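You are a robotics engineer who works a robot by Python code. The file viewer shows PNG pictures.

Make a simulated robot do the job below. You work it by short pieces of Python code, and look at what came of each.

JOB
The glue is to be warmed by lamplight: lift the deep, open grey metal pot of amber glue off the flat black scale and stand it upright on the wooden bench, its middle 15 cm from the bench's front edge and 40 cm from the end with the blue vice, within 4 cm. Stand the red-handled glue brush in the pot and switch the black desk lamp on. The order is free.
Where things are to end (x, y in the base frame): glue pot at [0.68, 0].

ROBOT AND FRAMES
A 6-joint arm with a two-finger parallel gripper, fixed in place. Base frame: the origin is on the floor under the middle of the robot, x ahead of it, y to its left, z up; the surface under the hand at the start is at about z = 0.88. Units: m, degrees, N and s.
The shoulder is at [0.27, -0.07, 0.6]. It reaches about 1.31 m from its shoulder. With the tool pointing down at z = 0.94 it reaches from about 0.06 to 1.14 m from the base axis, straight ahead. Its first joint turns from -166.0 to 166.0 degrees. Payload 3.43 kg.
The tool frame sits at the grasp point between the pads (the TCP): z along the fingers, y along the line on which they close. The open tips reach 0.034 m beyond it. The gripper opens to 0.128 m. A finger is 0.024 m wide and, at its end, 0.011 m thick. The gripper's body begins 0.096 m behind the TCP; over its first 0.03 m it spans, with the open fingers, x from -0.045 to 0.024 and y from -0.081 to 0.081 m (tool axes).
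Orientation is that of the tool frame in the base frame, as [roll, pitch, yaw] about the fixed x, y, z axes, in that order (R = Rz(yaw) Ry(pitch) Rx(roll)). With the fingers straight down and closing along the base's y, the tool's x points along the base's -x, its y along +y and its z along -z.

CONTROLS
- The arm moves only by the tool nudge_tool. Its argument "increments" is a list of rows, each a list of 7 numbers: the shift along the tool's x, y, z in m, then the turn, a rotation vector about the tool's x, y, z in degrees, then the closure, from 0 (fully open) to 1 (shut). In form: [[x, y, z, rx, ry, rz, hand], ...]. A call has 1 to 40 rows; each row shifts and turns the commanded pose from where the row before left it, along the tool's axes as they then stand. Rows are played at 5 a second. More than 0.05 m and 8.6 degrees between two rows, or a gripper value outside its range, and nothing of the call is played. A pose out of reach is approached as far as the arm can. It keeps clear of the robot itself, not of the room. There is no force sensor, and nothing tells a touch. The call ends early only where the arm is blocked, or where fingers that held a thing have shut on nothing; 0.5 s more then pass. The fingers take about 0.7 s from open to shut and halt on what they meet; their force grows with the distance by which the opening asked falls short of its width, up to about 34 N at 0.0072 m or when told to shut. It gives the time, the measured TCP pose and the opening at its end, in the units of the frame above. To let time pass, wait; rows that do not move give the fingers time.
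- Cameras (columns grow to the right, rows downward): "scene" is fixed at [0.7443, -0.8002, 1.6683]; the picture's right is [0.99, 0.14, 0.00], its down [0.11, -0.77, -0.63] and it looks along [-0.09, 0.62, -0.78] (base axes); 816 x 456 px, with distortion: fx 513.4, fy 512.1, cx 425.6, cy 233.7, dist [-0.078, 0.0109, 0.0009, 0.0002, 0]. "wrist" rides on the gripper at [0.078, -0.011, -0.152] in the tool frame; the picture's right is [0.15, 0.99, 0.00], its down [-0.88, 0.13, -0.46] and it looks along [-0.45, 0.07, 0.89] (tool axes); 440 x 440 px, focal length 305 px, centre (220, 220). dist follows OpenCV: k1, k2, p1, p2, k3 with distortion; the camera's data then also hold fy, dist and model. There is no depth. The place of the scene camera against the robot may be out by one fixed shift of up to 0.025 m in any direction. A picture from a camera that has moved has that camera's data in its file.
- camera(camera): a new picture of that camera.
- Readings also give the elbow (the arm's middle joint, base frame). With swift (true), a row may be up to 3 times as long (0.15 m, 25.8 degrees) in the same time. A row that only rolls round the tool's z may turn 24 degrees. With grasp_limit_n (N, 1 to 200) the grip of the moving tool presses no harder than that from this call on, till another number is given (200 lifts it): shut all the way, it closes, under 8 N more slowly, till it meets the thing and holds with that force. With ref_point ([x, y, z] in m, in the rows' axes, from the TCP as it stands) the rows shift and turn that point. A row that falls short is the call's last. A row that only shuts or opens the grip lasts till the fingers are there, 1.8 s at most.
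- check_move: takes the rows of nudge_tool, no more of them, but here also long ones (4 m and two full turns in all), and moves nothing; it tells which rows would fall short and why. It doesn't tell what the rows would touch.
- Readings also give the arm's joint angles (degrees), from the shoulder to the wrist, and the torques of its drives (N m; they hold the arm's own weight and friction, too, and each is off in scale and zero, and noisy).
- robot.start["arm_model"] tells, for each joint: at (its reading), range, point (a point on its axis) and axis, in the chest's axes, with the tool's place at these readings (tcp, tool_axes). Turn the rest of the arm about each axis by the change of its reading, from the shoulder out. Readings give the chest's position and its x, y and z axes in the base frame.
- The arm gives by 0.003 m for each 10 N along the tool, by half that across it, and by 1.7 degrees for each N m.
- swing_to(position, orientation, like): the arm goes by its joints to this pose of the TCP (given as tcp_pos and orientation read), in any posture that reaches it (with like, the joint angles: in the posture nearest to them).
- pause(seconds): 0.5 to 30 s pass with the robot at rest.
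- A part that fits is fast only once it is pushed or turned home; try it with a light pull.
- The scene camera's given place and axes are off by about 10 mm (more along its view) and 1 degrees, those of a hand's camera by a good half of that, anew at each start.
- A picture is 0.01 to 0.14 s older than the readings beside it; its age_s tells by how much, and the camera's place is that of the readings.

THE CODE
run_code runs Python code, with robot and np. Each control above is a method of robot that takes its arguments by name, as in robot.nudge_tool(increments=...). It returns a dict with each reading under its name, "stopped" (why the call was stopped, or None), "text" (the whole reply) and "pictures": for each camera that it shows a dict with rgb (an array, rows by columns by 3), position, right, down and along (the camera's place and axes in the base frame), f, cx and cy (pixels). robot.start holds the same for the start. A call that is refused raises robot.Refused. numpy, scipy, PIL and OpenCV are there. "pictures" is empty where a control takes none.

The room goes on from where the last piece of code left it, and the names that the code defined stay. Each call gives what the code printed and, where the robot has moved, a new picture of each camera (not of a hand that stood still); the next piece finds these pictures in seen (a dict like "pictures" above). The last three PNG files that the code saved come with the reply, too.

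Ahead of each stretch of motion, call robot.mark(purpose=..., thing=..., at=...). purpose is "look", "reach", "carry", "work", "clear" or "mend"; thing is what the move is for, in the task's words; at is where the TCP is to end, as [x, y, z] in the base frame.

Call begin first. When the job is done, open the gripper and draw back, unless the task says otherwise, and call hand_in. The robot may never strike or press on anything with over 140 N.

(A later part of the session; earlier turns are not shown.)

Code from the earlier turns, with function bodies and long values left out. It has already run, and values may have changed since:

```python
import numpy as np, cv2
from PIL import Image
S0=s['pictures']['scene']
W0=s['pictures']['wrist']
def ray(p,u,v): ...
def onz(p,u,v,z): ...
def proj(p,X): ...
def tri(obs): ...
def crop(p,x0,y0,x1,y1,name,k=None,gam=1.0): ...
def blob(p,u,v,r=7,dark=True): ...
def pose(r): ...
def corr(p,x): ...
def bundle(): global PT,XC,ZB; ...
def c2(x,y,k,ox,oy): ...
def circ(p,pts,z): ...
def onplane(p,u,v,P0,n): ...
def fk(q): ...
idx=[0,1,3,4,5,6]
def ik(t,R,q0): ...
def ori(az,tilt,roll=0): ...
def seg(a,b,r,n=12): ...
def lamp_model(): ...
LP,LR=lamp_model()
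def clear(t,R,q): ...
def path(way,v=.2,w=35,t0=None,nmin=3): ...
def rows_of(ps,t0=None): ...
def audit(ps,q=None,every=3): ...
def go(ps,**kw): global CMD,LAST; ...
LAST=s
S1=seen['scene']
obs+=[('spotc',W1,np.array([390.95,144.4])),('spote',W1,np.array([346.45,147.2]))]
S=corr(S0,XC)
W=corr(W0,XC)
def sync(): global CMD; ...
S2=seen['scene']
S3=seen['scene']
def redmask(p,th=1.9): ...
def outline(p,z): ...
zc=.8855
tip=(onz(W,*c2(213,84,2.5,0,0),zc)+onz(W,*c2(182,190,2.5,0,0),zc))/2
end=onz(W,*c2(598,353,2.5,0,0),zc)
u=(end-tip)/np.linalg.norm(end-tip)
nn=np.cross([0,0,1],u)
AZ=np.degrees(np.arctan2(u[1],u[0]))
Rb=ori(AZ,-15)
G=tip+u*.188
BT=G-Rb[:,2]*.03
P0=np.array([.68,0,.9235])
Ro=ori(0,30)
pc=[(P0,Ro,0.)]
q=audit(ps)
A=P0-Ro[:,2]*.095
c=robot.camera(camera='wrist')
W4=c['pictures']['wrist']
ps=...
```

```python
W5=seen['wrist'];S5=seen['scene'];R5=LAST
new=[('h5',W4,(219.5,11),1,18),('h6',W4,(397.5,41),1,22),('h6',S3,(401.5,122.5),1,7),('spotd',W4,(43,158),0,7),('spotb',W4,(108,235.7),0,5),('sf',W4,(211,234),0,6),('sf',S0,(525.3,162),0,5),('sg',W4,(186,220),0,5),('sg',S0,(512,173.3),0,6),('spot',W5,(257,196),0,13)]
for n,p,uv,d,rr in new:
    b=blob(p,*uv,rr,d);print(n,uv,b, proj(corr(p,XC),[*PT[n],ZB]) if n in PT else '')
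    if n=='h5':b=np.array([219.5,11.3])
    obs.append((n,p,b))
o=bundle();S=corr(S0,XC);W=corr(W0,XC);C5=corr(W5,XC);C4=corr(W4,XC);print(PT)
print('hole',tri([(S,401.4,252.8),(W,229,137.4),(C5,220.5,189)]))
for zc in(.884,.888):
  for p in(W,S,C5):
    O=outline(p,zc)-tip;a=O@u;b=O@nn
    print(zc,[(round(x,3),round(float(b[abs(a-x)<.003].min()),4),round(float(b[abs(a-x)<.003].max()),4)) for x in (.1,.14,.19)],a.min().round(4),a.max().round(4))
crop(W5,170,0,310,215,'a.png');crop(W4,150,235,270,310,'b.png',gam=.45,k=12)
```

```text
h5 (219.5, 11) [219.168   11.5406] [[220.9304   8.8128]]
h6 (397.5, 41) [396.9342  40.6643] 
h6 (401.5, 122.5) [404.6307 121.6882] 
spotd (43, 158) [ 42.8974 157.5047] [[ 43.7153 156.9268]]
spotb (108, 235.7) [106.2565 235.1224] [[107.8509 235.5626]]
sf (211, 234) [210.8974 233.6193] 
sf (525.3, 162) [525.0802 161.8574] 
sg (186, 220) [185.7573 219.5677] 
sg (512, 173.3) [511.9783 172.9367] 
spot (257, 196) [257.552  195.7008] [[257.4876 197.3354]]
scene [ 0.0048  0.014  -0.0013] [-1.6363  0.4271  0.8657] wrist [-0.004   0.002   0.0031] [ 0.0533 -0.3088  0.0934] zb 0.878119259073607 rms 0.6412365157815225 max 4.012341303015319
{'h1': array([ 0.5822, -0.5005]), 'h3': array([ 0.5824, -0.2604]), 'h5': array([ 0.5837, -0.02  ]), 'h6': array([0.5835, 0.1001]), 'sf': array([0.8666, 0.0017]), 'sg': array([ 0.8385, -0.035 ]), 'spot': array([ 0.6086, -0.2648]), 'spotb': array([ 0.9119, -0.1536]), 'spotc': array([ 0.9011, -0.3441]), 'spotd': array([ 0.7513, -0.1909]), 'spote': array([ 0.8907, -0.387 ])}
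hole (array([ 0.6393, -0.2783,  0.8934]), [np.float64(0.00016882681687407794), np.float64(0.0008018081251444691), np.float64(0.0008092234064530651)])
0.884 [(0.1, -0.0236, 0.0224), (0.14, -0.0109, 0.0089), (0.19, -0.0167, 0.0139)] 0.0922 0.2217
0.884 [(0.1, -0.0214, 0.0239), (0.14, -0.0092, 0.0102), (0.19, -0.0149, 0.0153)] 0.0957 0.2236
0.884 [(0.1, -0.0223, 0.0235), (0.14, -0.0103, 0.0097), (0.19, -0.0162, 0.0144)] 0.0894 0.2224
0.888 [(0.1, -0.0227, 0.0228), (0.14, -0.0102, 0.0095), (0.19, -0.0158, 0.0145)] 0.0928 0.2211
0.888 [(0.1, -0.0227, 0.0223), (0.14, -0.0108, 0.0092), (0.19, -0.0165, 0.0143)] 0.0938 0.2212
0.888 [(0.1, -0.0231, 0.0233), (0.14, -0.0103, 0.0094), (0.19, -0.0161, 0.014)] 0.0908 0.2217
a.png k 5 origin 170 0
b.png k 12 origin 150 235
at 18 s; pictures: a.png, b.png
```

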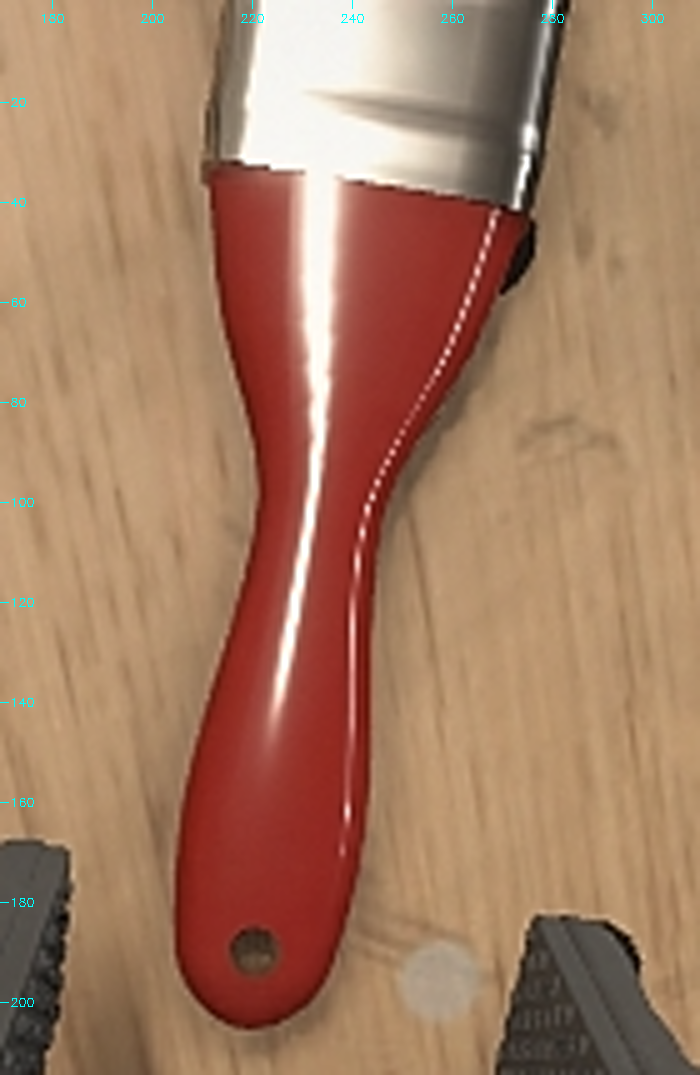

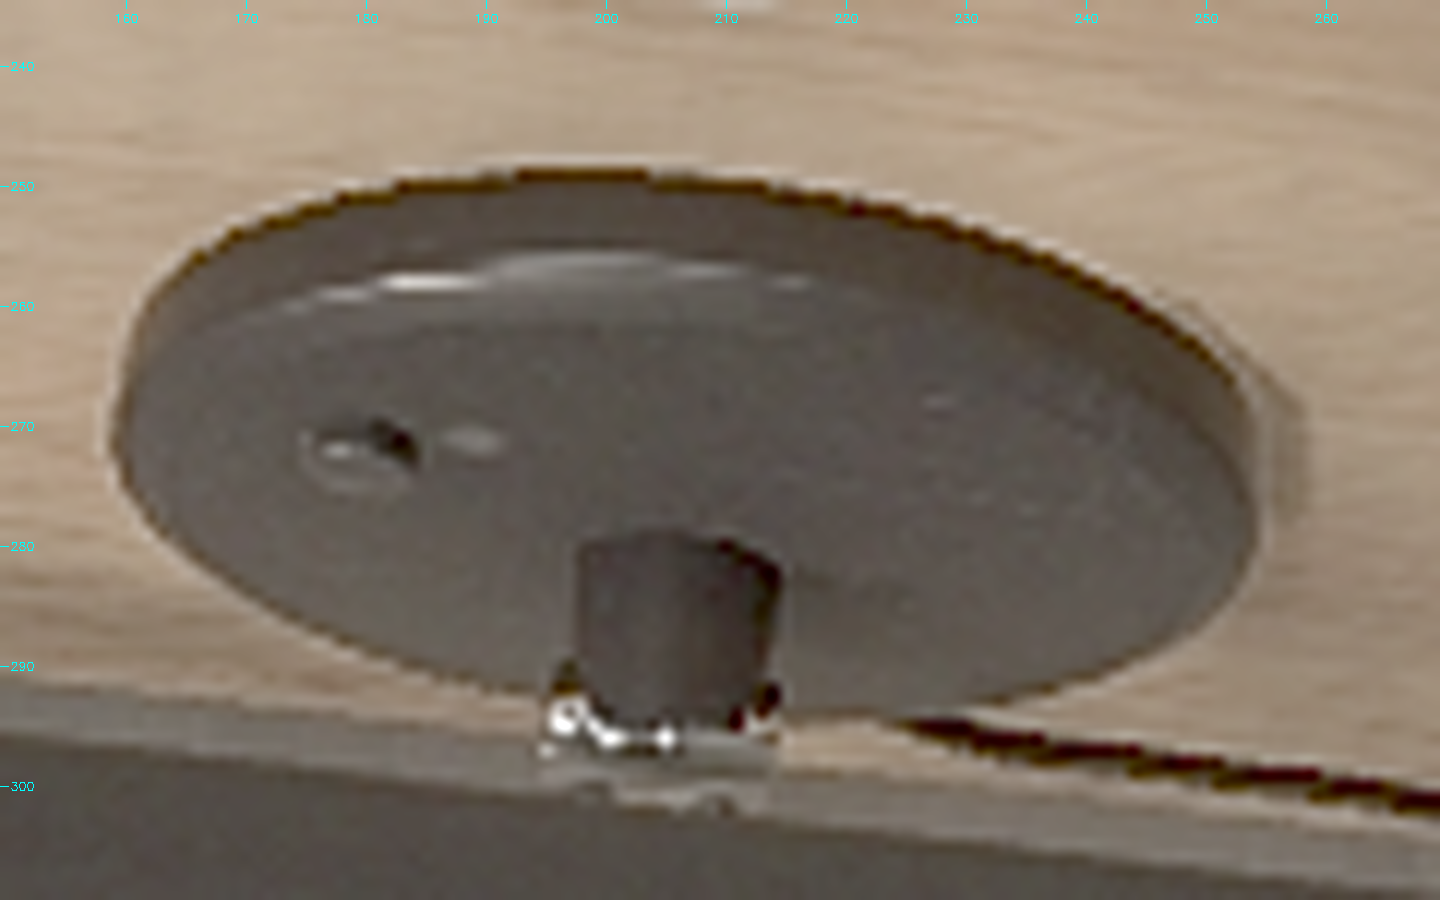

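```python
obs=[o_ for o_ in obs if not(o_[0]=='h6' and o_[1] is S3)]+[('h6',S2,blob(S2,401.5,122.5,7,1))]
o=bundle();S=corr(S0,XC);W=corr(W0,XC);C5=corr(W5,XC);C4=corr(W4,XC)
sync()
BT2=BT-nn*.001;BT2[2]=.9163
r=go(path([(BT2,Rb,.55)],v=.08)+[(BT2,Rb,1.)],grasp_limit_n=32)
```

```text
scene [ 0.0021  0.0153 -0.0006] [-1.5351  0.6338  0.9351] wrist [-0.0043  0.0017  0.003 ] [-0.0438 -0.2599  0.0831] zb 0.8783452589851161 rms 0.44721032744947975 max 1.7861909559478315
time_s: 20.4
tcp_pos: [0.6334, -0.2907, 0.9178]
orientation: [-179.9, -14.8, -109.5]
gripper_width: 0.0299
joint angles: [22.5, -12.0, 0.0, 108.1, -14.9, 83.3, -91.4]
joint torques: [1.79, -10.01, 0.01, -17.6, -0.35, -0.04, 0.19]
elbow: [0.1991, -0.0425, 1.1706]
joints allow a turn about the tool's z of: [260.0, -80.0]
chest position: [0.2718, -0.0011, 0.5985]
chest axes: [[1.0, 0.0, -0.0013], [0.0, 1.0, 0.0009], [0.0013, -0.0009, 1.0]]
stopped None err [-0.0017 -0.0007  0.0015] [ 0.1566 -0.1575 -0.2413]
at 20 s; pictures: scene, wrist
```

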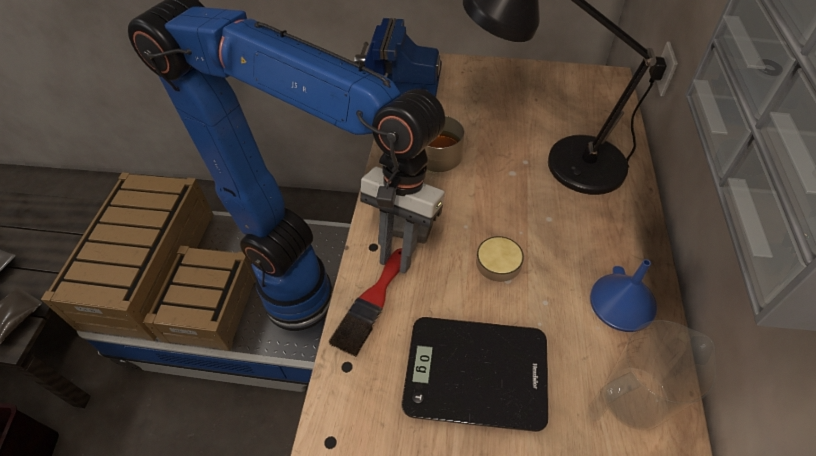

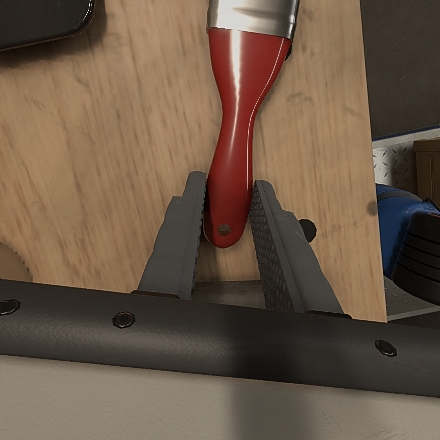

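```python
W6=seen['wrist'];S6=seen['scene'];R6=LAST;C6=corr(W6,XC)
t6,Rr6=pose(LAST)
for p in(C6,corr(S6,XC)):
    try:
        O=outline(p,.887)-tip;a=O@u;b=O@nn
        print([(round(x,3),round(float(b[abs(a-x)<.003].min()),4),round(float(b[abs(a-x)<.003].max()),4)) for x in (.1,.14,.165)],a.min().round(4),a.max().round(4))
    except Exception as e:print(e)
rim4=[c2(*p,2,0,0) for p in [(319,365),(335,322),(375,295),(440,285),(510,295),(560,326),(583,375),(565,420),(520,446),(470,452),(400,441),(345,411)]]
print('pot',circ(C4,rim4,.9475))
tipw=np.array([*tip[:2],.8865])
TIP=Rr6.T@(tipw-t6);UT=Rr6.T@u;print(TIP,UT)
sync()
def at_tip(X,R):return np.array(X)-R@TIP
Rv=ori(22,75)
ps=path([(t6+[0,.004,.04],ori(70,-12),1),([.625,-.21,1.07],ori(52,25),1),([.628,-.085,1.155],ori(31,62),1),(at_tip([.668,-.003,.968],Rv),Rv,1)],v=.18,w=33)
audit(ps,every=2)
for t,R,g in ps[::2]+ps[-1:]:print(t+R@TIP,t+R@(TIP+UT*.223))
print(len(ps),robot.check_move(increments=rows_of(ps))['text'])
crop(S6,310,230,450,370,'a.png')
```

```text
[(0.1, -0.0232, 0.0236), (0.14, -0.0095, 0.0104), (0.165, -0.0121, 0.0129)] 0.0912 0.223
[(0.1, -0.0219, 0.0231), (0.14, -0.0091, 0.0109), (0.165, -0.0119, 0.0142)] 0.095 0.2201
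pot (array([0.6805, 0.0016]), np.float64(0.05162422744541937), np.float64(0.0007955615682549923))
[ 0.1801 -0.0011  0.08  ] [-0.9668  0.0042 -0.2555]
0 [ 0.633 -0.29   0.924] [ 23. -12. 107. -15.  84. -92.] {'fore': 0.129, 'wrist': 0.124, 'body': 0.213, 'cam': 0.27}
2 [ 0.633 -0.285  0.964] [ 24. -12. 102. -11.  89. -94.] {'fore': 0.127, 'wrist': 0.122, 'body': 0.185, 'cam': 0.261}
4 [ 0.631 -0.268  1.006] [ 28. -12.  97.  -1.  94. -94.] {'fore': 0.153, 'wrist': 0.148, 'body': 0.168, 'cam': 0.269}
6 [ 0.627 -0.242  1.038] [ 33. -13.  95.  11.  98. -90.] {'fore': 0.191, 'wrist': 0.169, 'body': 0.173, 'cam': 0.284}
8 [ 0.625 -0.213  1.067] [ 37. -15.  95.  24.  99. -86.] {'fore': 0.224, 'wrist': 0.178, 'body': 0.173, 'cam': 0.291}
10 [ 0.625 -0.182  1.097] [ 40. -18.  96.  35.  99. -81.] {'fore': 0.244, 'wrist': 0.182, 'body': 0.163, 'cam': 0.289}
12 [ 0.626 -0.147  1.127] [ 42. -22.  99.  46.  94. -75.] {'fore': 0.256, 'wrist': 0.181, 'body': 0.156, 'cam': 0.28}
14 [ 0.627 -0.106  1.149] [ 40. -28. 104.  54.  84. -70.] {'fore': 0.261, 'wrist': 0.178, 'body': 0.15, 'cam': 0.267}
16 [ 0.631 -0.057  1.159] [ 31. -34. 111.  59.  68. -64.] {'fore': 0.257, 'wrist': 0.17, 'body': 0.142, 'cam': 0.254}
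18 [ 0.638 -0.018  1.163] [ 16. -38. 115.  54.  48. -55.] {'fore': 0.252, 'wrist': 0.165, 'body': 0.134, 'cam': 0.246}
19 [ 0.639 -0.013  1.163] [ 13. -38. 116.  53.  45. -54.] {'fore': 0.252, 'wrist': 0.165, 'body': 0.133, 'cam': 0.245}
[ 0.5696 -0.4739  0.8914] [ 0.6432 -0.2634  0.8927]
[ 0.568  -0.4659  0.9207] [ 0.6441 -0.2568  0.9351]
[ 0.558  -0.435   0.9308] [ 0.646  -0.2365  0.9818]
[ 0.547  -0.3822  0.9247] [ 0.648  -0.2089  1.0223]
[ 0.5456 -0.3194  0.9211] [ 0.6506 -0.1802  1.0601]
[ 0.5558 -0.2571  0.9286] [ 0.6541 -0.1516  1.0987]
[ 0.5755 -0.1916  0.9418] [ 0.6572 -0.1202  1.1365]
[ 0.6026 -0.1246  0.9545] [ 0.6593 -0.0845  1.1664]
[ 0.6363 -0.0553  0.9625] [ 0.6623 -0.0412  1.1835]
[ 0.6645 -0.0087  0.9675] [ 0.6677 -0.0063  1.1904]
[ 0.668 -0.003  0.968] [ 0.6684 -0.0018  1.191 ]
20 every row is in reach
a.png k 7 origin 310 230
at 20 s; pictures: scene, wrist, a.png
```

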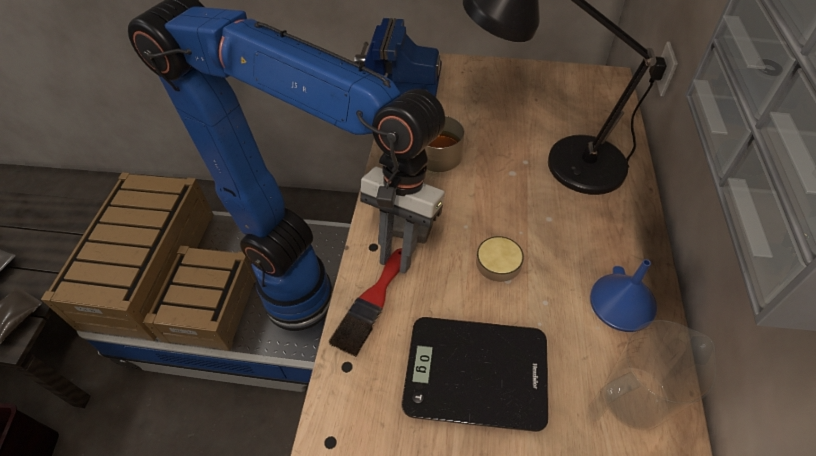

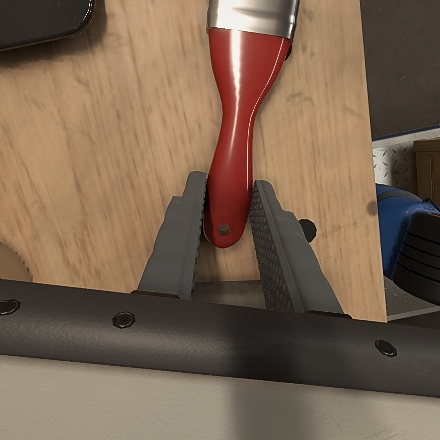

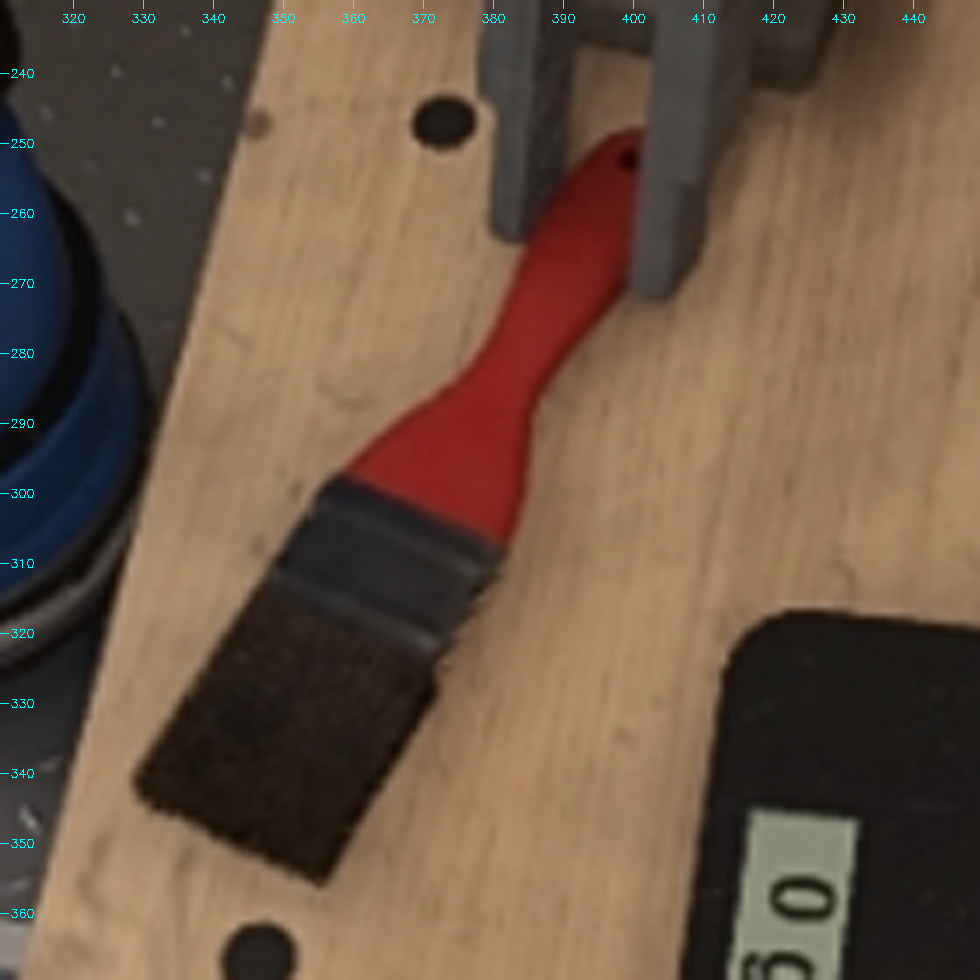

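```python
for z in(.35,.4,.45):print(z,onz(S,236,225,z),onz(S,300,220,z),onz(S,295,305,z))
crop(S1,150,0,350,260,'a.png',gam=.6,k=4);crop(S3,150,0,350,260,'b.png',gam=.6,k=4)
TIP=TIP+[0,-.002,0];UT=UT+[0,.013,0];UT/=np.linalg.norm(UT)
Rv=ori(18,75)
ps=path([(t6+[0,.004,.045],ori(69,-12),1),([.632,-.205,1.085],ori(42,23),1),([.632,-.085,1.162],ori(24,60),1),(at_tip([.668,-.002,.970],Rv),Rv,1)],v=.18,w=33)
q=np.array(LAST['joint angles'])
for t,R,g in ps:
    q=ik(t,R,q);print(q[idx].round(0),fk(q)[2][3],t+R@TIP,min(clear(t,R,q).values()))
```

```text
0.35 [0.0044 0.1492 0.35  ] [0.2109 0.194  0.35  ] [ 0.2808 -0.1203  0.35  ]
0.4 [0.0328 0.1125 0.4   ] [0.2315 0.1556 0.4   ] [ 0.2986 -0.1467  0.4   ]
0.45 [0.0612 0.0757 0.45  ] [0.252  0.1172 0.45  ] [ 0.3165 -0.1732  0.45  ]
a.png k 4 origin 150 0
b.png k 4 origin 150 0
[ 23. -12. 107. -15.  84. -92.] [ 0.2028 -0.0416  1.1695] [ 0.5711 -0.4745  0.8918] 0.123
[ 23. -12. 105. -14.  86. -92.] [ 0.204  -0.0415  1.1697] [ 0.5697 -0.4721  0.9071] 0.12
[ 24. -12. 102. -11.  89. -93.] [ 0.2055 -0.0411  1.1698] [ 0.5663 -0.4661  0.9251] 0.12
[ 25. -12.  99.  -8.  92. -92.] [ 0.2063 -0.0398  1.1699] [ 0.5596 -0.4536  0.9367] 0.128
[ 27. -12.  96.  -3.  94. -89.] [ 0.206  -0.0375  1.1697] [ 0.5508 -0.4345  0.9423] 0.14
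[ 29. -12.  94.   2.  96. -86.] [ 0.2037 -0.0337  1.1692] [ 0.5421 -0.4097  0.9437] 0.151
[ 30. -13.  93.   8.  97. -82.] [ 0.199  -0.0281  1.1682] [ 0.5353 -0.3804  0.9427] 0.157
[ 32. -14.  93.  14.  98. -78.] [ 0.1919 -0.0205  1.1667] [ 0.5317 -0.3484  0.9411] 0.159
[ 34. -15.  93.  19.  97. -75.] [ 0.183  -0.0113  1.1645] [ 0.532  -0.3161  0.9404] 0.159
[ 35. -16.  93.  25.  97. -72.] [ 0.1733 -0.0012  1.1617] [ 0.5361 -0.2858  0.9419] 0.153
[ 37. -18.  94.  30.  95. -69.] [0.1611 0.0109 1.1578] [ 0.5434 -0.2555  0.9456] 0.148
[ 37. -20.  95.  35.  92. -67.] [0.146  0.0249 1.1524] [ 0.5535 -0.2245  0.9506] 0.146
[ 38. -23.  97.  39.  89. -64.] [0.1277 0.0401 1.1451] [ 0.5661 -0.1929  0.9562] 0.144
[ 37. -26.  99.  43.  84. -62.] [0.1058 0.0549 1.1356] [ 0.5809 -0.1608  0.9613] 0.144
[ 36. -29. 102.  47.  78. -60.] [0.0792 0.0667 1.1237] [ 0.5974 -0.1282  0.9649] 0.144
[ 32. -32. 106.  50.  71. -58.] [0.0468 0.0711 1.1095] [ 0.6149 -0.095   0.966 ] 0.144
[ 25. -35. 110.  50.  60. -54.] [0.0054 0.0556 1.0934] [ 0.6349 -0.059   0.9666] 0.142
[ 16. -38. 113.  47.  48. -49.] [-0.0315  0.0152  1.0806] [ 0.6531 -0.0275  0.9681] 0.139
[  8. -39. 115.  43.  40. -43.] [-0.0496 -0.0229  1.0741] [ 0.6643 -0.0083  0.9695] 0.138
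[  6. -39. 116.  40.  37. -41.] [-0.0541 -0.0376  1.0723] [ 0.668 -0.002  0.97 ] 0.137
at 20 s; pictures: a.png, b.png
```

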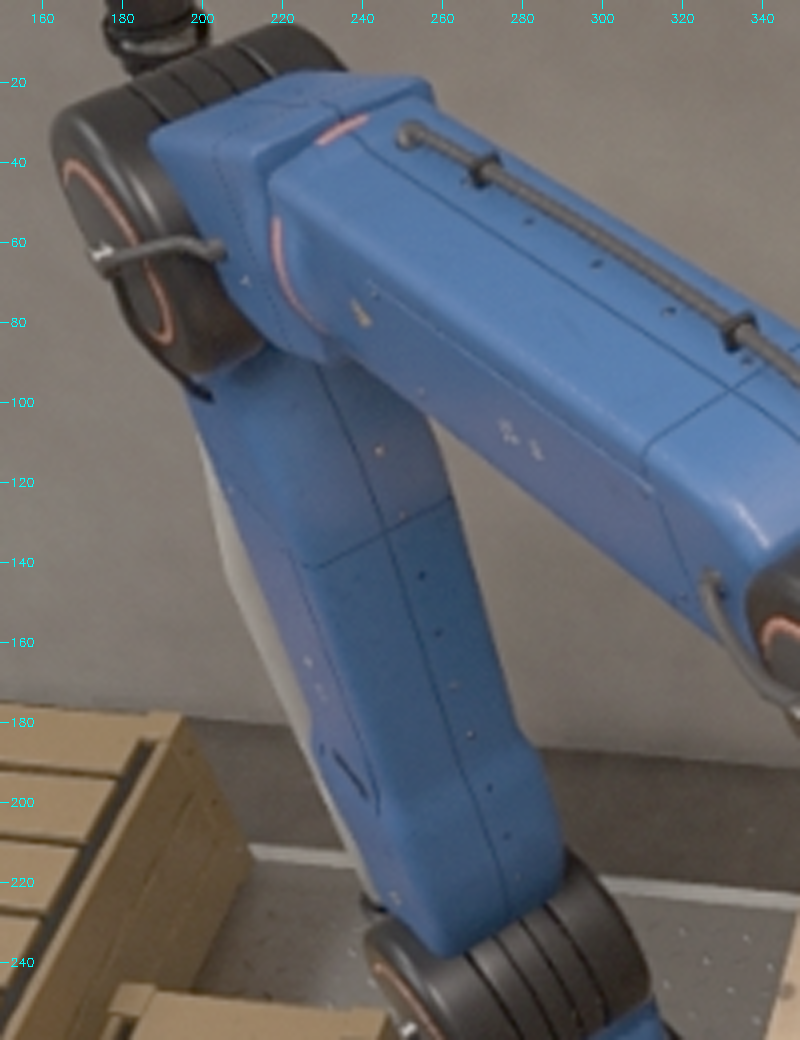

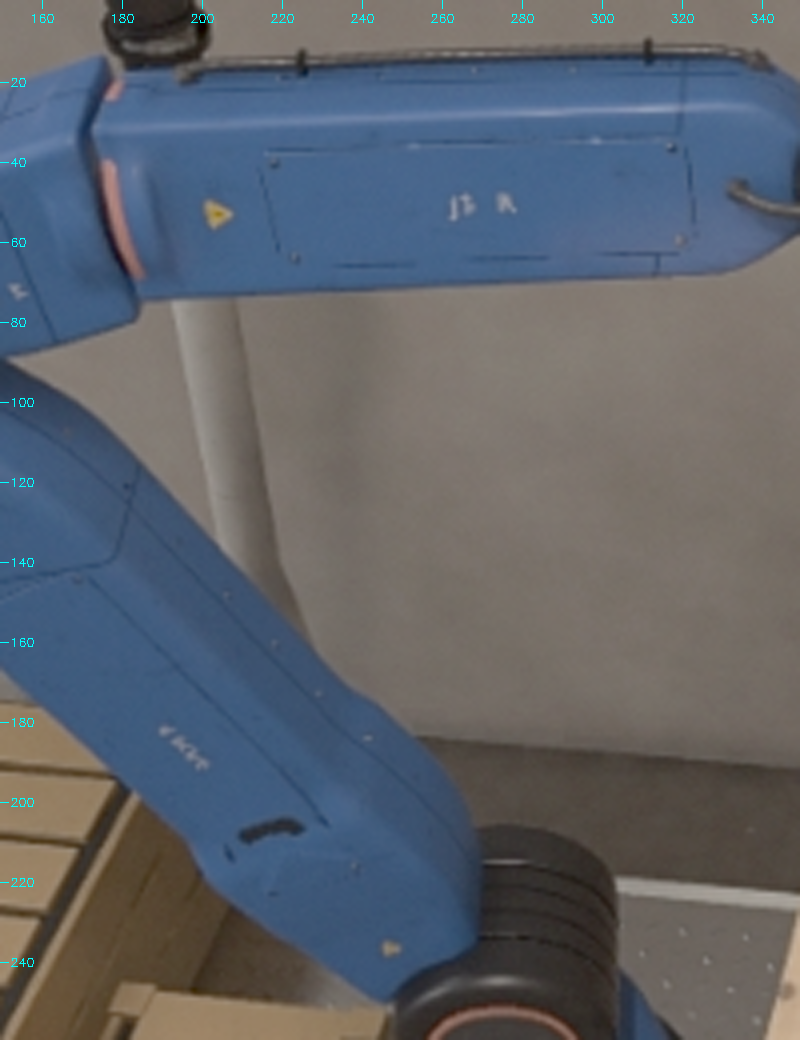

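```python
Rv=ori(10,75)
ps=path([(t6+[.001,.005,.045],ori(66,-13),1),([.645,-.195,1.07],ori(28,18),1),([.645,-.075,1.158],ori(12,57),1),(at_tip([.668,-.001,.970],Rv),Rv,1)],v=.18,w=35)
q=np.array(LAST['joint angles'])
for t,R,g in ps:
    q=ik(t,R,q);E=t+R@(TIP+UT*.223);print(q[idx].round(0),fk(q)[2][3],t+R@TIP,min(clear(t,R,q).values()),round((np.linalg.norm(LP-E,axis=1)-LR).min(),3))
print(len(ps),robot.check_move(increments=rows_of(ps))['text'])
```

```text
[ 23. -12. 107. -15.  84. -91.] [ 0.2032 -0.0419  1.1696] [ 0.5699 -0.474   0.8924] 0.123 0.395
[ 23. -12. 105. -14.  87. -90.] [ 0.2055 -0.0427  1.1699] [ 0.565  -0.47    0.9096] 0.117 0.377
[ 23. -11. 102. -13.  90. -88.] [ 0.2085 -0.0436  1.1703] [ 0.5561 -0.461   0.9291] 0.113 0.354
[ 24. -11.  99. -10.  93. -84.] [ 0.2104 -0.0438  1.1705] [ 0.5439 -0.4443  0.9409] 0.115 0.331
[ 24. -11.  97.  -6.  95. -79.] [ 0.21   -0.0428  1.1704] [ 0.5317 -0.4212  0.946 ] 0.121 0.309
[ 25. -12.  95.  -2.  96. -73.] [ 0.2064 -0.0401  1.1699] [ 0.5214 -0.3925  0.9462] 0.128 0.287
[ 26. -12.  94.   2.  96. -67.] [ 0.1992 -0.0354  1.1687] [ 0.5145 -0.3598  0.9436] 0.132 0.266
[ 27. -14.  94.   7.  95. -62.] [ 0.1885 -0.0288  1.1668] [ 0.5117 -0.3253  0.9403] 0.131 0.245
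[ 27. -15.  94.  11.  93. -57.] [ 0.1752 -0.0206  1.1641] [ 0.5132 -0.2914  0.9381] 0.126 0.224
[ 28. -17.  95.  16.  91. -53.] [ 0.1605 -0.0118  1.1605] [ 0.5183 -0.2608  0.9387] 0.123 0.202
[ 28. -19.  95.  19.  89. -50.] [ 0.1427 -0.0017  1.1556] [ 0.527  -0.2307  0.9419] 0.116 0.179
[ 28. -22.  96.  23.  85. -46.] [0.1208 0.0089 1.1486] [ 0.5395 -0.1997  0.9467] 0.111 0.154
[ 27. -24.  98.  26.  80. -43.] [0.0951 0.018  1.1395] [ 0.5556 -0.1687  0.9522] 0.11 0.13
[ 24. -27. 100.  28.  73. -39.] [0.0661 0.0228 1.1284] [ 0.5748 -0.1384  0.9576] 0.112 0.109
[ 21. -31. 103.  29.  65. -36.] [0.0344 0.0193 1.1156] [ 0.596  -0.1091  0.9618] 0.118 0.088
[ 15. -33. 106.  28.  56. -32.] [0.0018 0.004  1.1018] [ 0.6182 -0.0808  0.9635] 0.124 0.073
[  8. -36. 110.  24.  46. -25.] [-0.0304 -0.0303  1.0872] [ 0.6391 -0.0504  0.9651] 0.131 0.064
[ -2. -38. 113.  14.  36. -14.] [-0.0506 -0.0798  1.0757] [ 0.6553 -0.0233  0.9676] 0.139 0.06
[ -8. -40. 115.   3.  31.  -3.] [-0.0556 -0.1182  1.07  ] [ 0.6648 -0.0066  0.9694] 0.143 0.059
[-11. -40. 116.  -1.  29.   2.] [-0.0556 -0.1319  1.0684] [ 0.668 -0.001  0.97 ] 0.144 0.059
20 every row is in reach
at 20 s; pictures: scene, wrist
```

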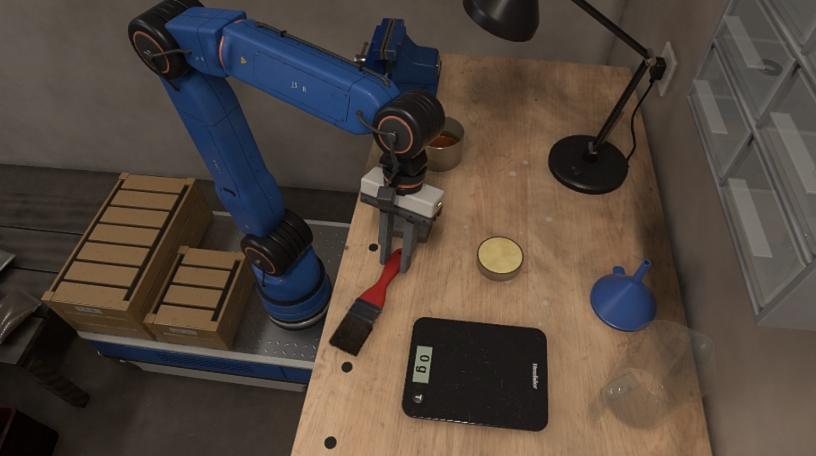

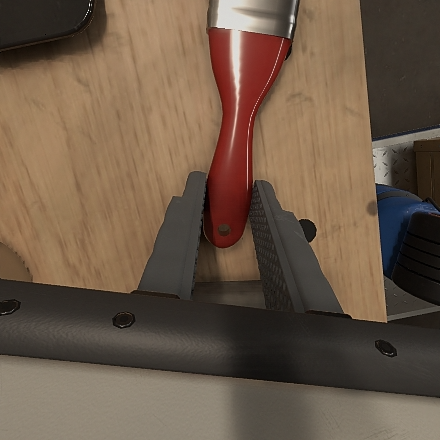

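```python
Rf=ori(10,65);dv=np.array([np.cos(np.radians(10)),np.sin(np.radians(10)),0]);PC=np.array([.680,.002,0])
FIN=at_tip(PC+dv*.021+[0,0,.8825],Rf)
robot.mark(purpose='carry',thing='glue brush',at=FIN.tolist())
r=go(ps)
```

```text
time_s: 25.1
tcp_pos: [0.6381, -0.0016, 1.1642]
orientation: [-179.6, 74.8, -169.3]
gripper_width: 0.0299
joint angles: [-11.1, -39.7, 0.0, 115.7, -1.5, 29.3, 1.4]
joint torques: [1.31, 14.58, 0.07, -18.51, -0.06, -1.6, 0.12]
elbow: [-0.0529, -0.1333, 1.0682]
joints allow a turn about the tool's z of: [170.0, -170.0]
chest position: [0.2715, -0.001, 0.5987]
chest axes: [[1.0, 0.0, -0.0008], [0.0, 1.0, 0.0009], [0.0008, -0.0009, 1.0]]
stopped None err [ 0.0008  0.0016 -0.0004] [-0.1384  0.178   0.3138]
at 25 s; pictures: scene, wrist
```

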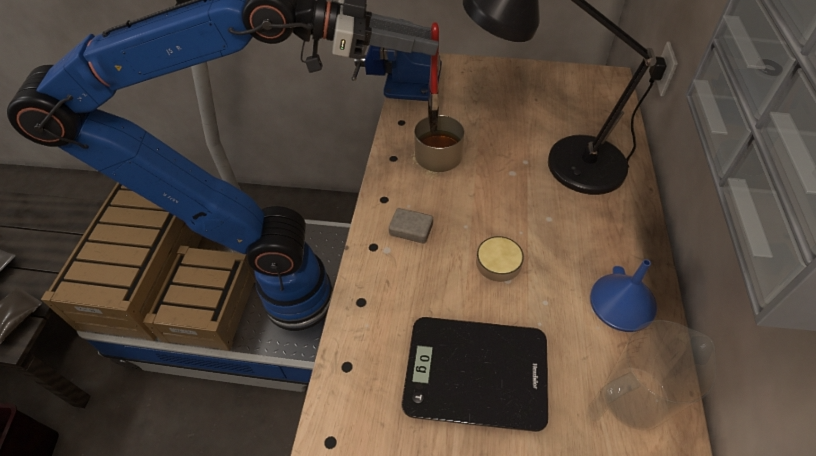

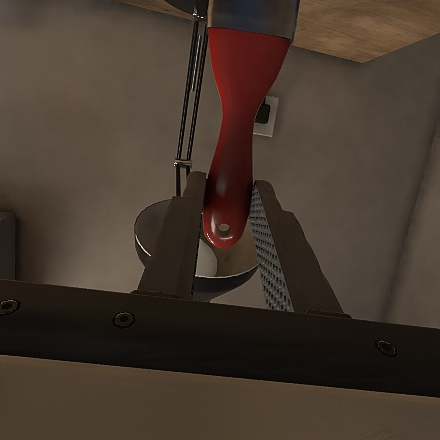

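```python
W7=seen['wrist'];S7=seen['scene'];R7=LAST;C7=corr(W7,XC)
def overlay(p,pts,box,name,k=9,gam=.6):
    x0,y0,x1,y1=box;crop(p,x0,y0,x1,y1,name,k=k,gam=gam);im=np.array(Image.open(name))
    for uv in proj(corr(p,XC),np.array(pts)):cv2.circle(im,(int((uv[0]-x0+.5)*k),int((uv[1]-y0+.5)*k)),2,(0,255,0),-1)
    Image.fromarray(im).save(name)
def brushpts(t,R):
    return [t+R@(TIP+UT*a+np.array([0,b,0])) for a,w in((0,.026),(.056,.024),(.094,.024),(.223,0)) for b in(-w,w)]
ring=lambda z:[PC+[.0515*np.cos(a),.0515*np.sin(a),z] for a in np.linspace(0,6.28,30)]
overlay(S7,brushpts(*pose(LAST))+ring(.9475)+ring(.8785),(395,15,485,180),'a.png',k=7)
print('elbow',tri([(S,649.5,56),(C7,183,162)]))
crop(W7,120,150,300,310,'b.png',gam=.55,k=6)
```

```text
a.png k 7 origin 395 15
elbow (array([1.0457, 0.0102, 1.1534]), [np.float64(0.0007296574144968818), np.float64(0.0007296574144967446)])
b.png k 6 origin 120 150
at 25 s; pictures: a.png, b.png
```

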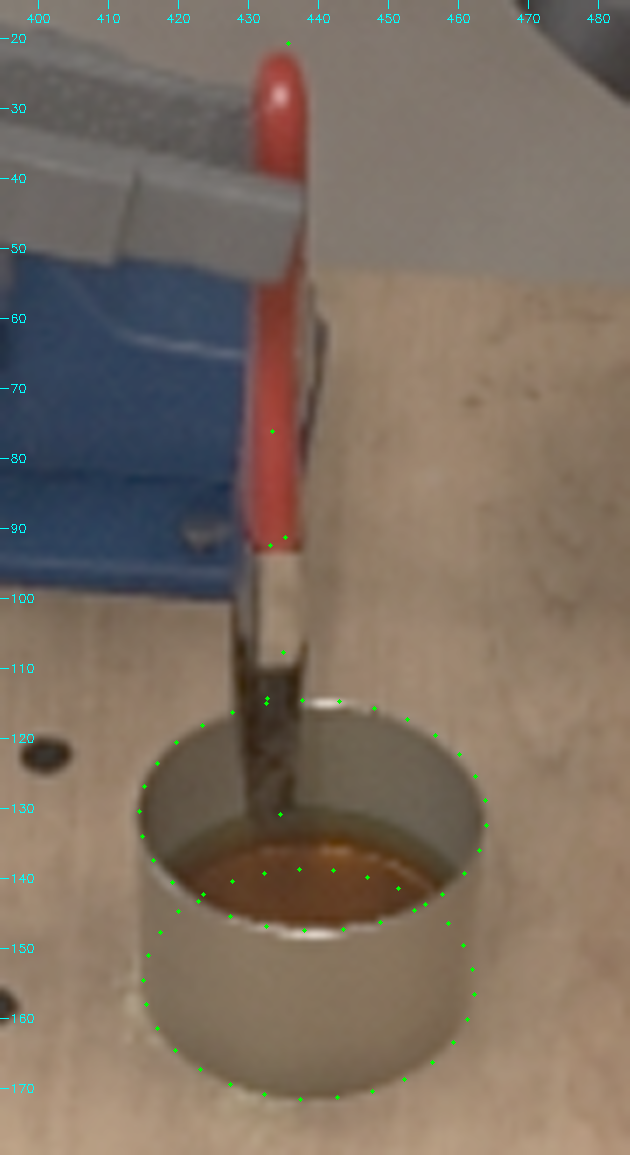

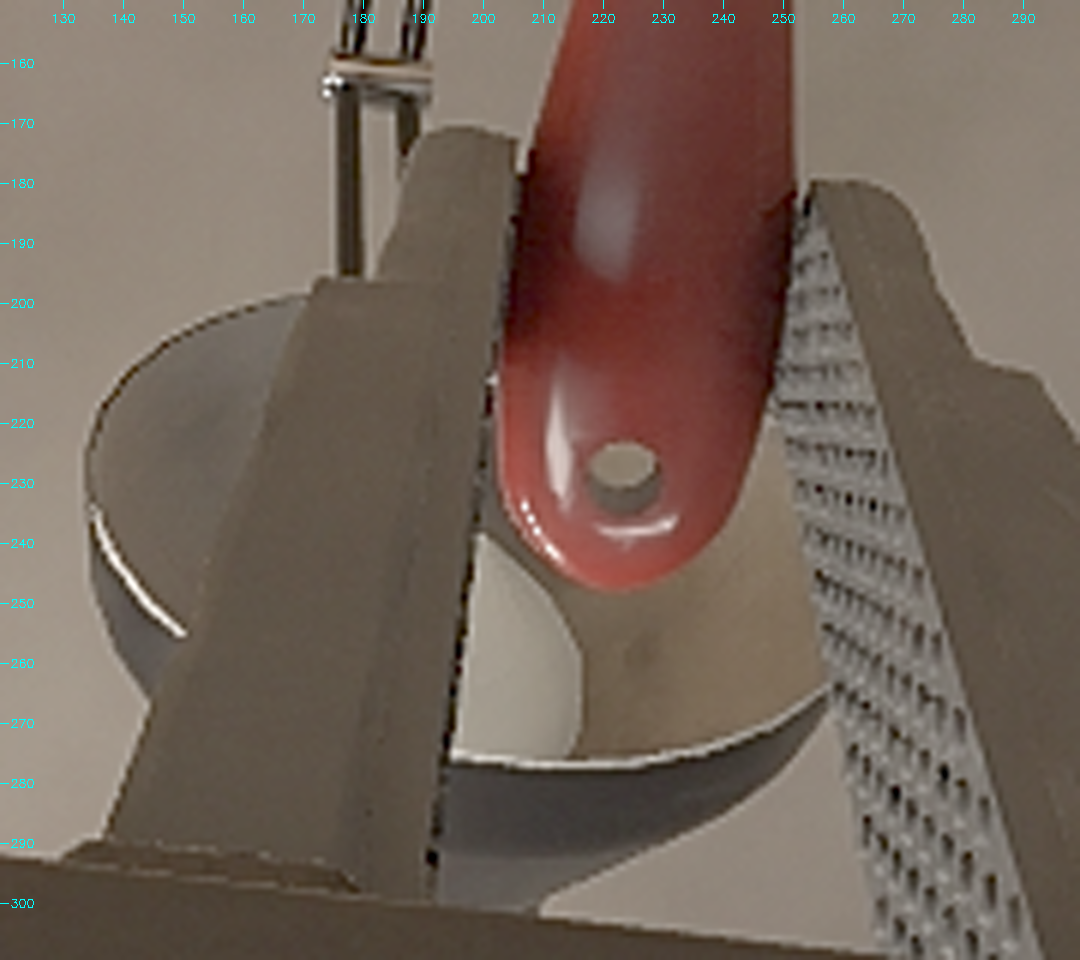

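```python
sync()
Ra=ori(10,73);Rb2=ori(10,68)
ps=path([(at_tip(PC+dv*.000+[0,0,.94],Ra),Ra,1),(at_tip(PC+dv*.016+[0,0,.905],Rb2),Rb2,1),(at_tip(PC+dv*.021+[0,0,.889],Rf),Rf,1)],v=.09)
print([round((np.linalg.norm(LP-(t+R@(TIP+UT*.223)),axis=1)-LR).min(),3) for t,R,g in ps])
r=go(ps)
```

```text
[np.float64(0.06), np.float64(0.062), np.float64(0.068), np.float64(0.077), np.float64(0.088), np.float64(0.101), np.float64(0.113), np.float64(0.118), np.float64(0.119)]
time_s: 27.2
tcp_pos: [0.7037, 0.0092, 1.0852]
orientation: [179.4, 65.3, -170.5]
gripper_width: 0.03
joint angles: [-11.1, -32.6, 0.0, 117.8, -2.0, 29.5, 2.4]
joint torques: [1.95, 7.01, -0.4, -18.47, -0.03, -1.6, 0.17]
elbow: [0.0072, -0.1208, 1.1056]
joints allow a turn about the tool's z of: [170.0, -170.0]
chest position: [0.2716, -0.001, 0.5986]
chest axes: [[1.0, 0.0, -0.001], [0.0, 1.0, 0.0008], [0.001, -0.0008, 1.0]]
stopped None err [-0.     -0.0002 -0.0008] [ 0.2993 -0.253   0.0444]
at 28 s; pictures: scene, wrist
```

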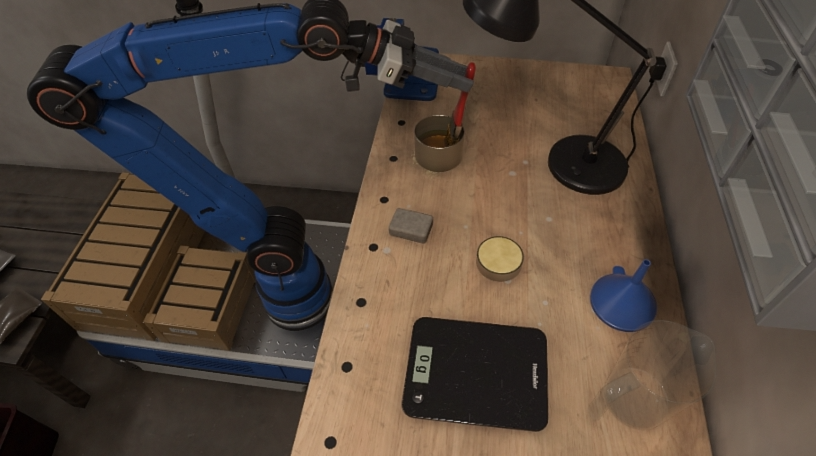

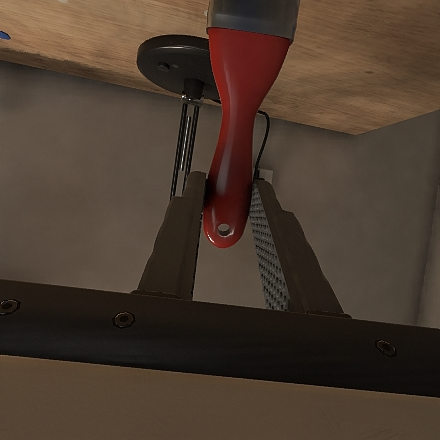

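```python
W8=seen['wrist'];S8=seen['scene'];R8=LAST;C8=corr(W8,XC)
overlay(S8,brushpts(*pose(LAST))+ring(.9475)+ring(.8785),(400,55,495,180),'a.png',k=9)
crop(W8,130,25,220,110,'b.png',gam=.45,k=12)
t,R=pose(LAST);print(t+R@TIP,R@UT)
```

```text
a.png k 9 origin 400 55
b.png k 12 origin 130 25
[0.7015 0.0065 0.8882] [0.167  0.0427 0.985 ]
at 28 s; pictures: a.png, b.png
```

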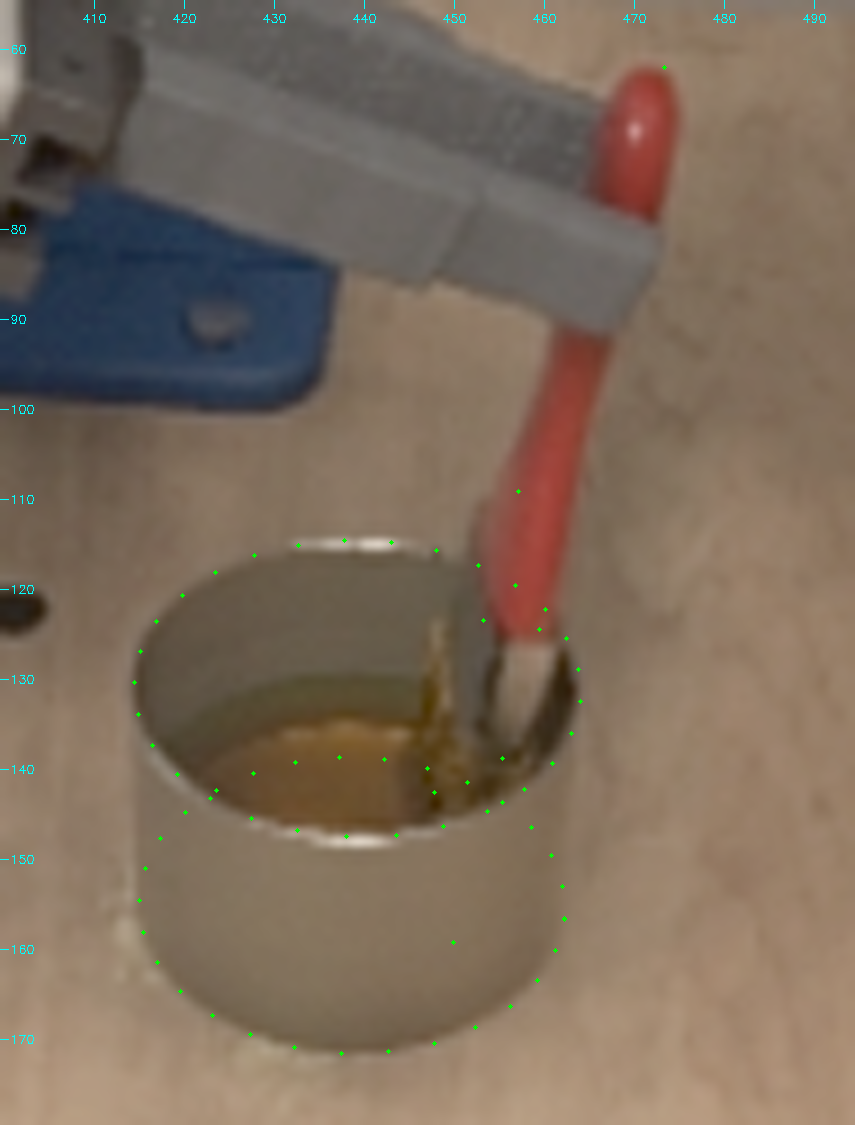

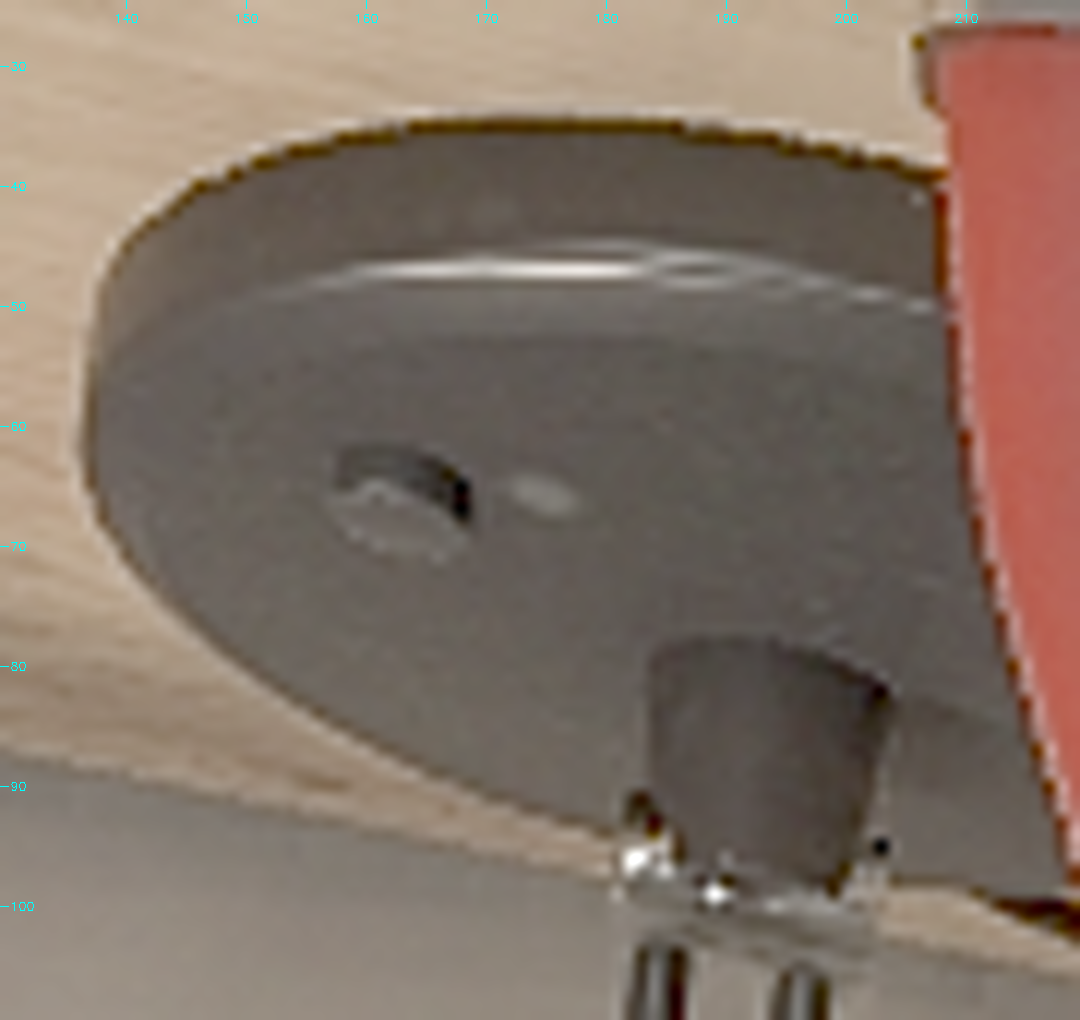

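```python
Rf2=ori(10,63.5)
FIN=at_tip(PC+dv*.021+[0,0,.8815],Rf2)
r=go(path([(FIN,Rf2,1)],v=.03))
```

```text
time_s: 28.8
tcp_pos: [0.7081, 0.0096, 1.0829]
orientation: [179.7, 64.4, -170.4]
gripper_width: 0.0299
joint angles: [-11.0, -31.9, 0.0, 117.4, -1.9, 30.1, 2.2]
joint torques: [1.0, 12.44, -0.21, -8.74, 0.12, 2.22, -0.01]
elbow: [0.0091, -0.1222, 1.11]
joints allow a turn about the tool's z of: [170.0, -170.0]
chest position: [0.2715, -0.001, 0.5987]
chest axes: [[1.0, 0.0, -0.0007], [0.0, 1.0, 0.0008], [0.0007, -0.0008, 1.0]]
stopped None err [-0.0007 -0.0007  0.0046] [ 0.283  -0.8644 -0.1305]
at 29 s; pictures: scene, wrist
```

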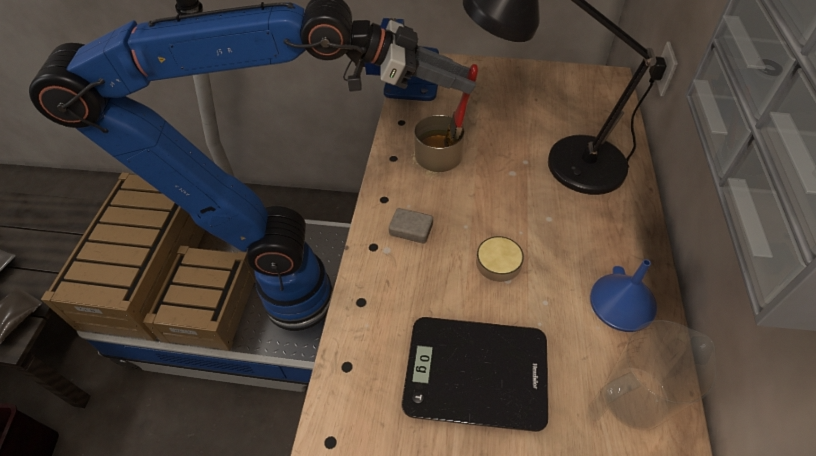

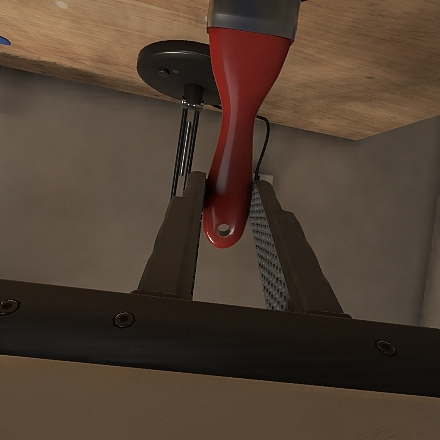

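```python
F2=FIN+[0,0,.004]
robot.mark(purpose='clear',thing='glue brush',at=(F2-Rf2[:,2]*.06).tolist())
r=go([(F2,Rf2,1),(F2,Rf2,.72),(F2,Rf2,.5)])
```

```text
time_s: 30.2
tcp_pos: [0.7088, 0.0104, 1.0821]
orientation: [179.3, 63.4, -170.8]
gripper_width: 0.0641
joint angles: [-10.9, -31.6, 0.0, 116.9, -1.5, 31.4, 2.0]
joint torques: [1.81, 7.18, 0.02, -18.4, -0.04, -1.36, 0.11]
elbow: [0.0134, -0.1221, 1.111]
joints allow a turn about the tool's z of: [170.0, -170.0]
chest position: [0.2716, -0.001, 0.5986]
chest axes: [[1.0, 0.0, -0.001], [0.0, 1.0, 0.0008], [0.001, -0.0008, 1.0]]
stopped None err [-0.      0.0001 -0.0002] [ 0.2918  0.1508 -0.1738]
at 30 s; pictures: scene, wrist
```

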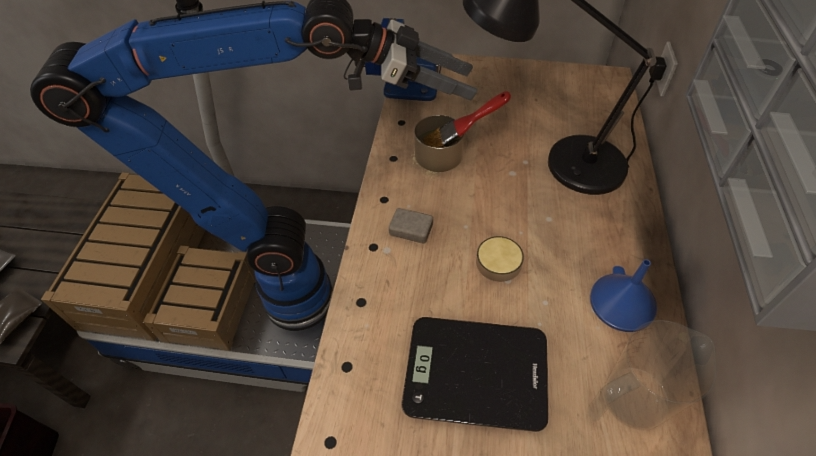

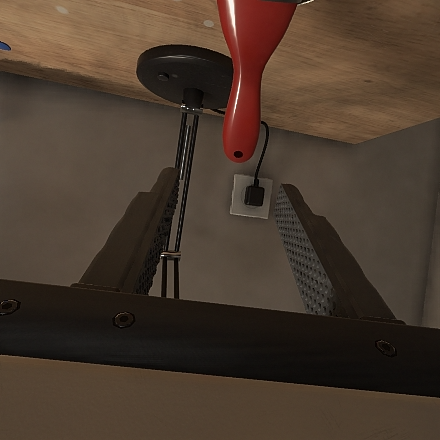

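```python
W9=seen['wrist'];S9=seen['scene'];R9=LAST;C9=corr(W9,XC)
crop(S9,405,80,520,180,'a.png',k=10,gam=.7);crop(W9,190,0,330,175,'b.png',k=6,gam=.7)
H=tri([(S,506.3,96),(C9,238.5,154)]);print(H)
Sx=robot.camera(camera='scene')['pictures']['scene']
for p in(S9,Sx):print(np.argwhere(redmask(p)).mean(0))
```

```text
a.png k 10 origin 405 80
b.png k 6 origin 190 0
(array([0.8095, 0.0379, 1.0224]), [np.float64(0.0016292171812172032), np.float64(0.001629217181217173)])
[112.5267 480.784 ]
[112.502  480.7363]
at 30 s; pictures: a.png, b.png
```

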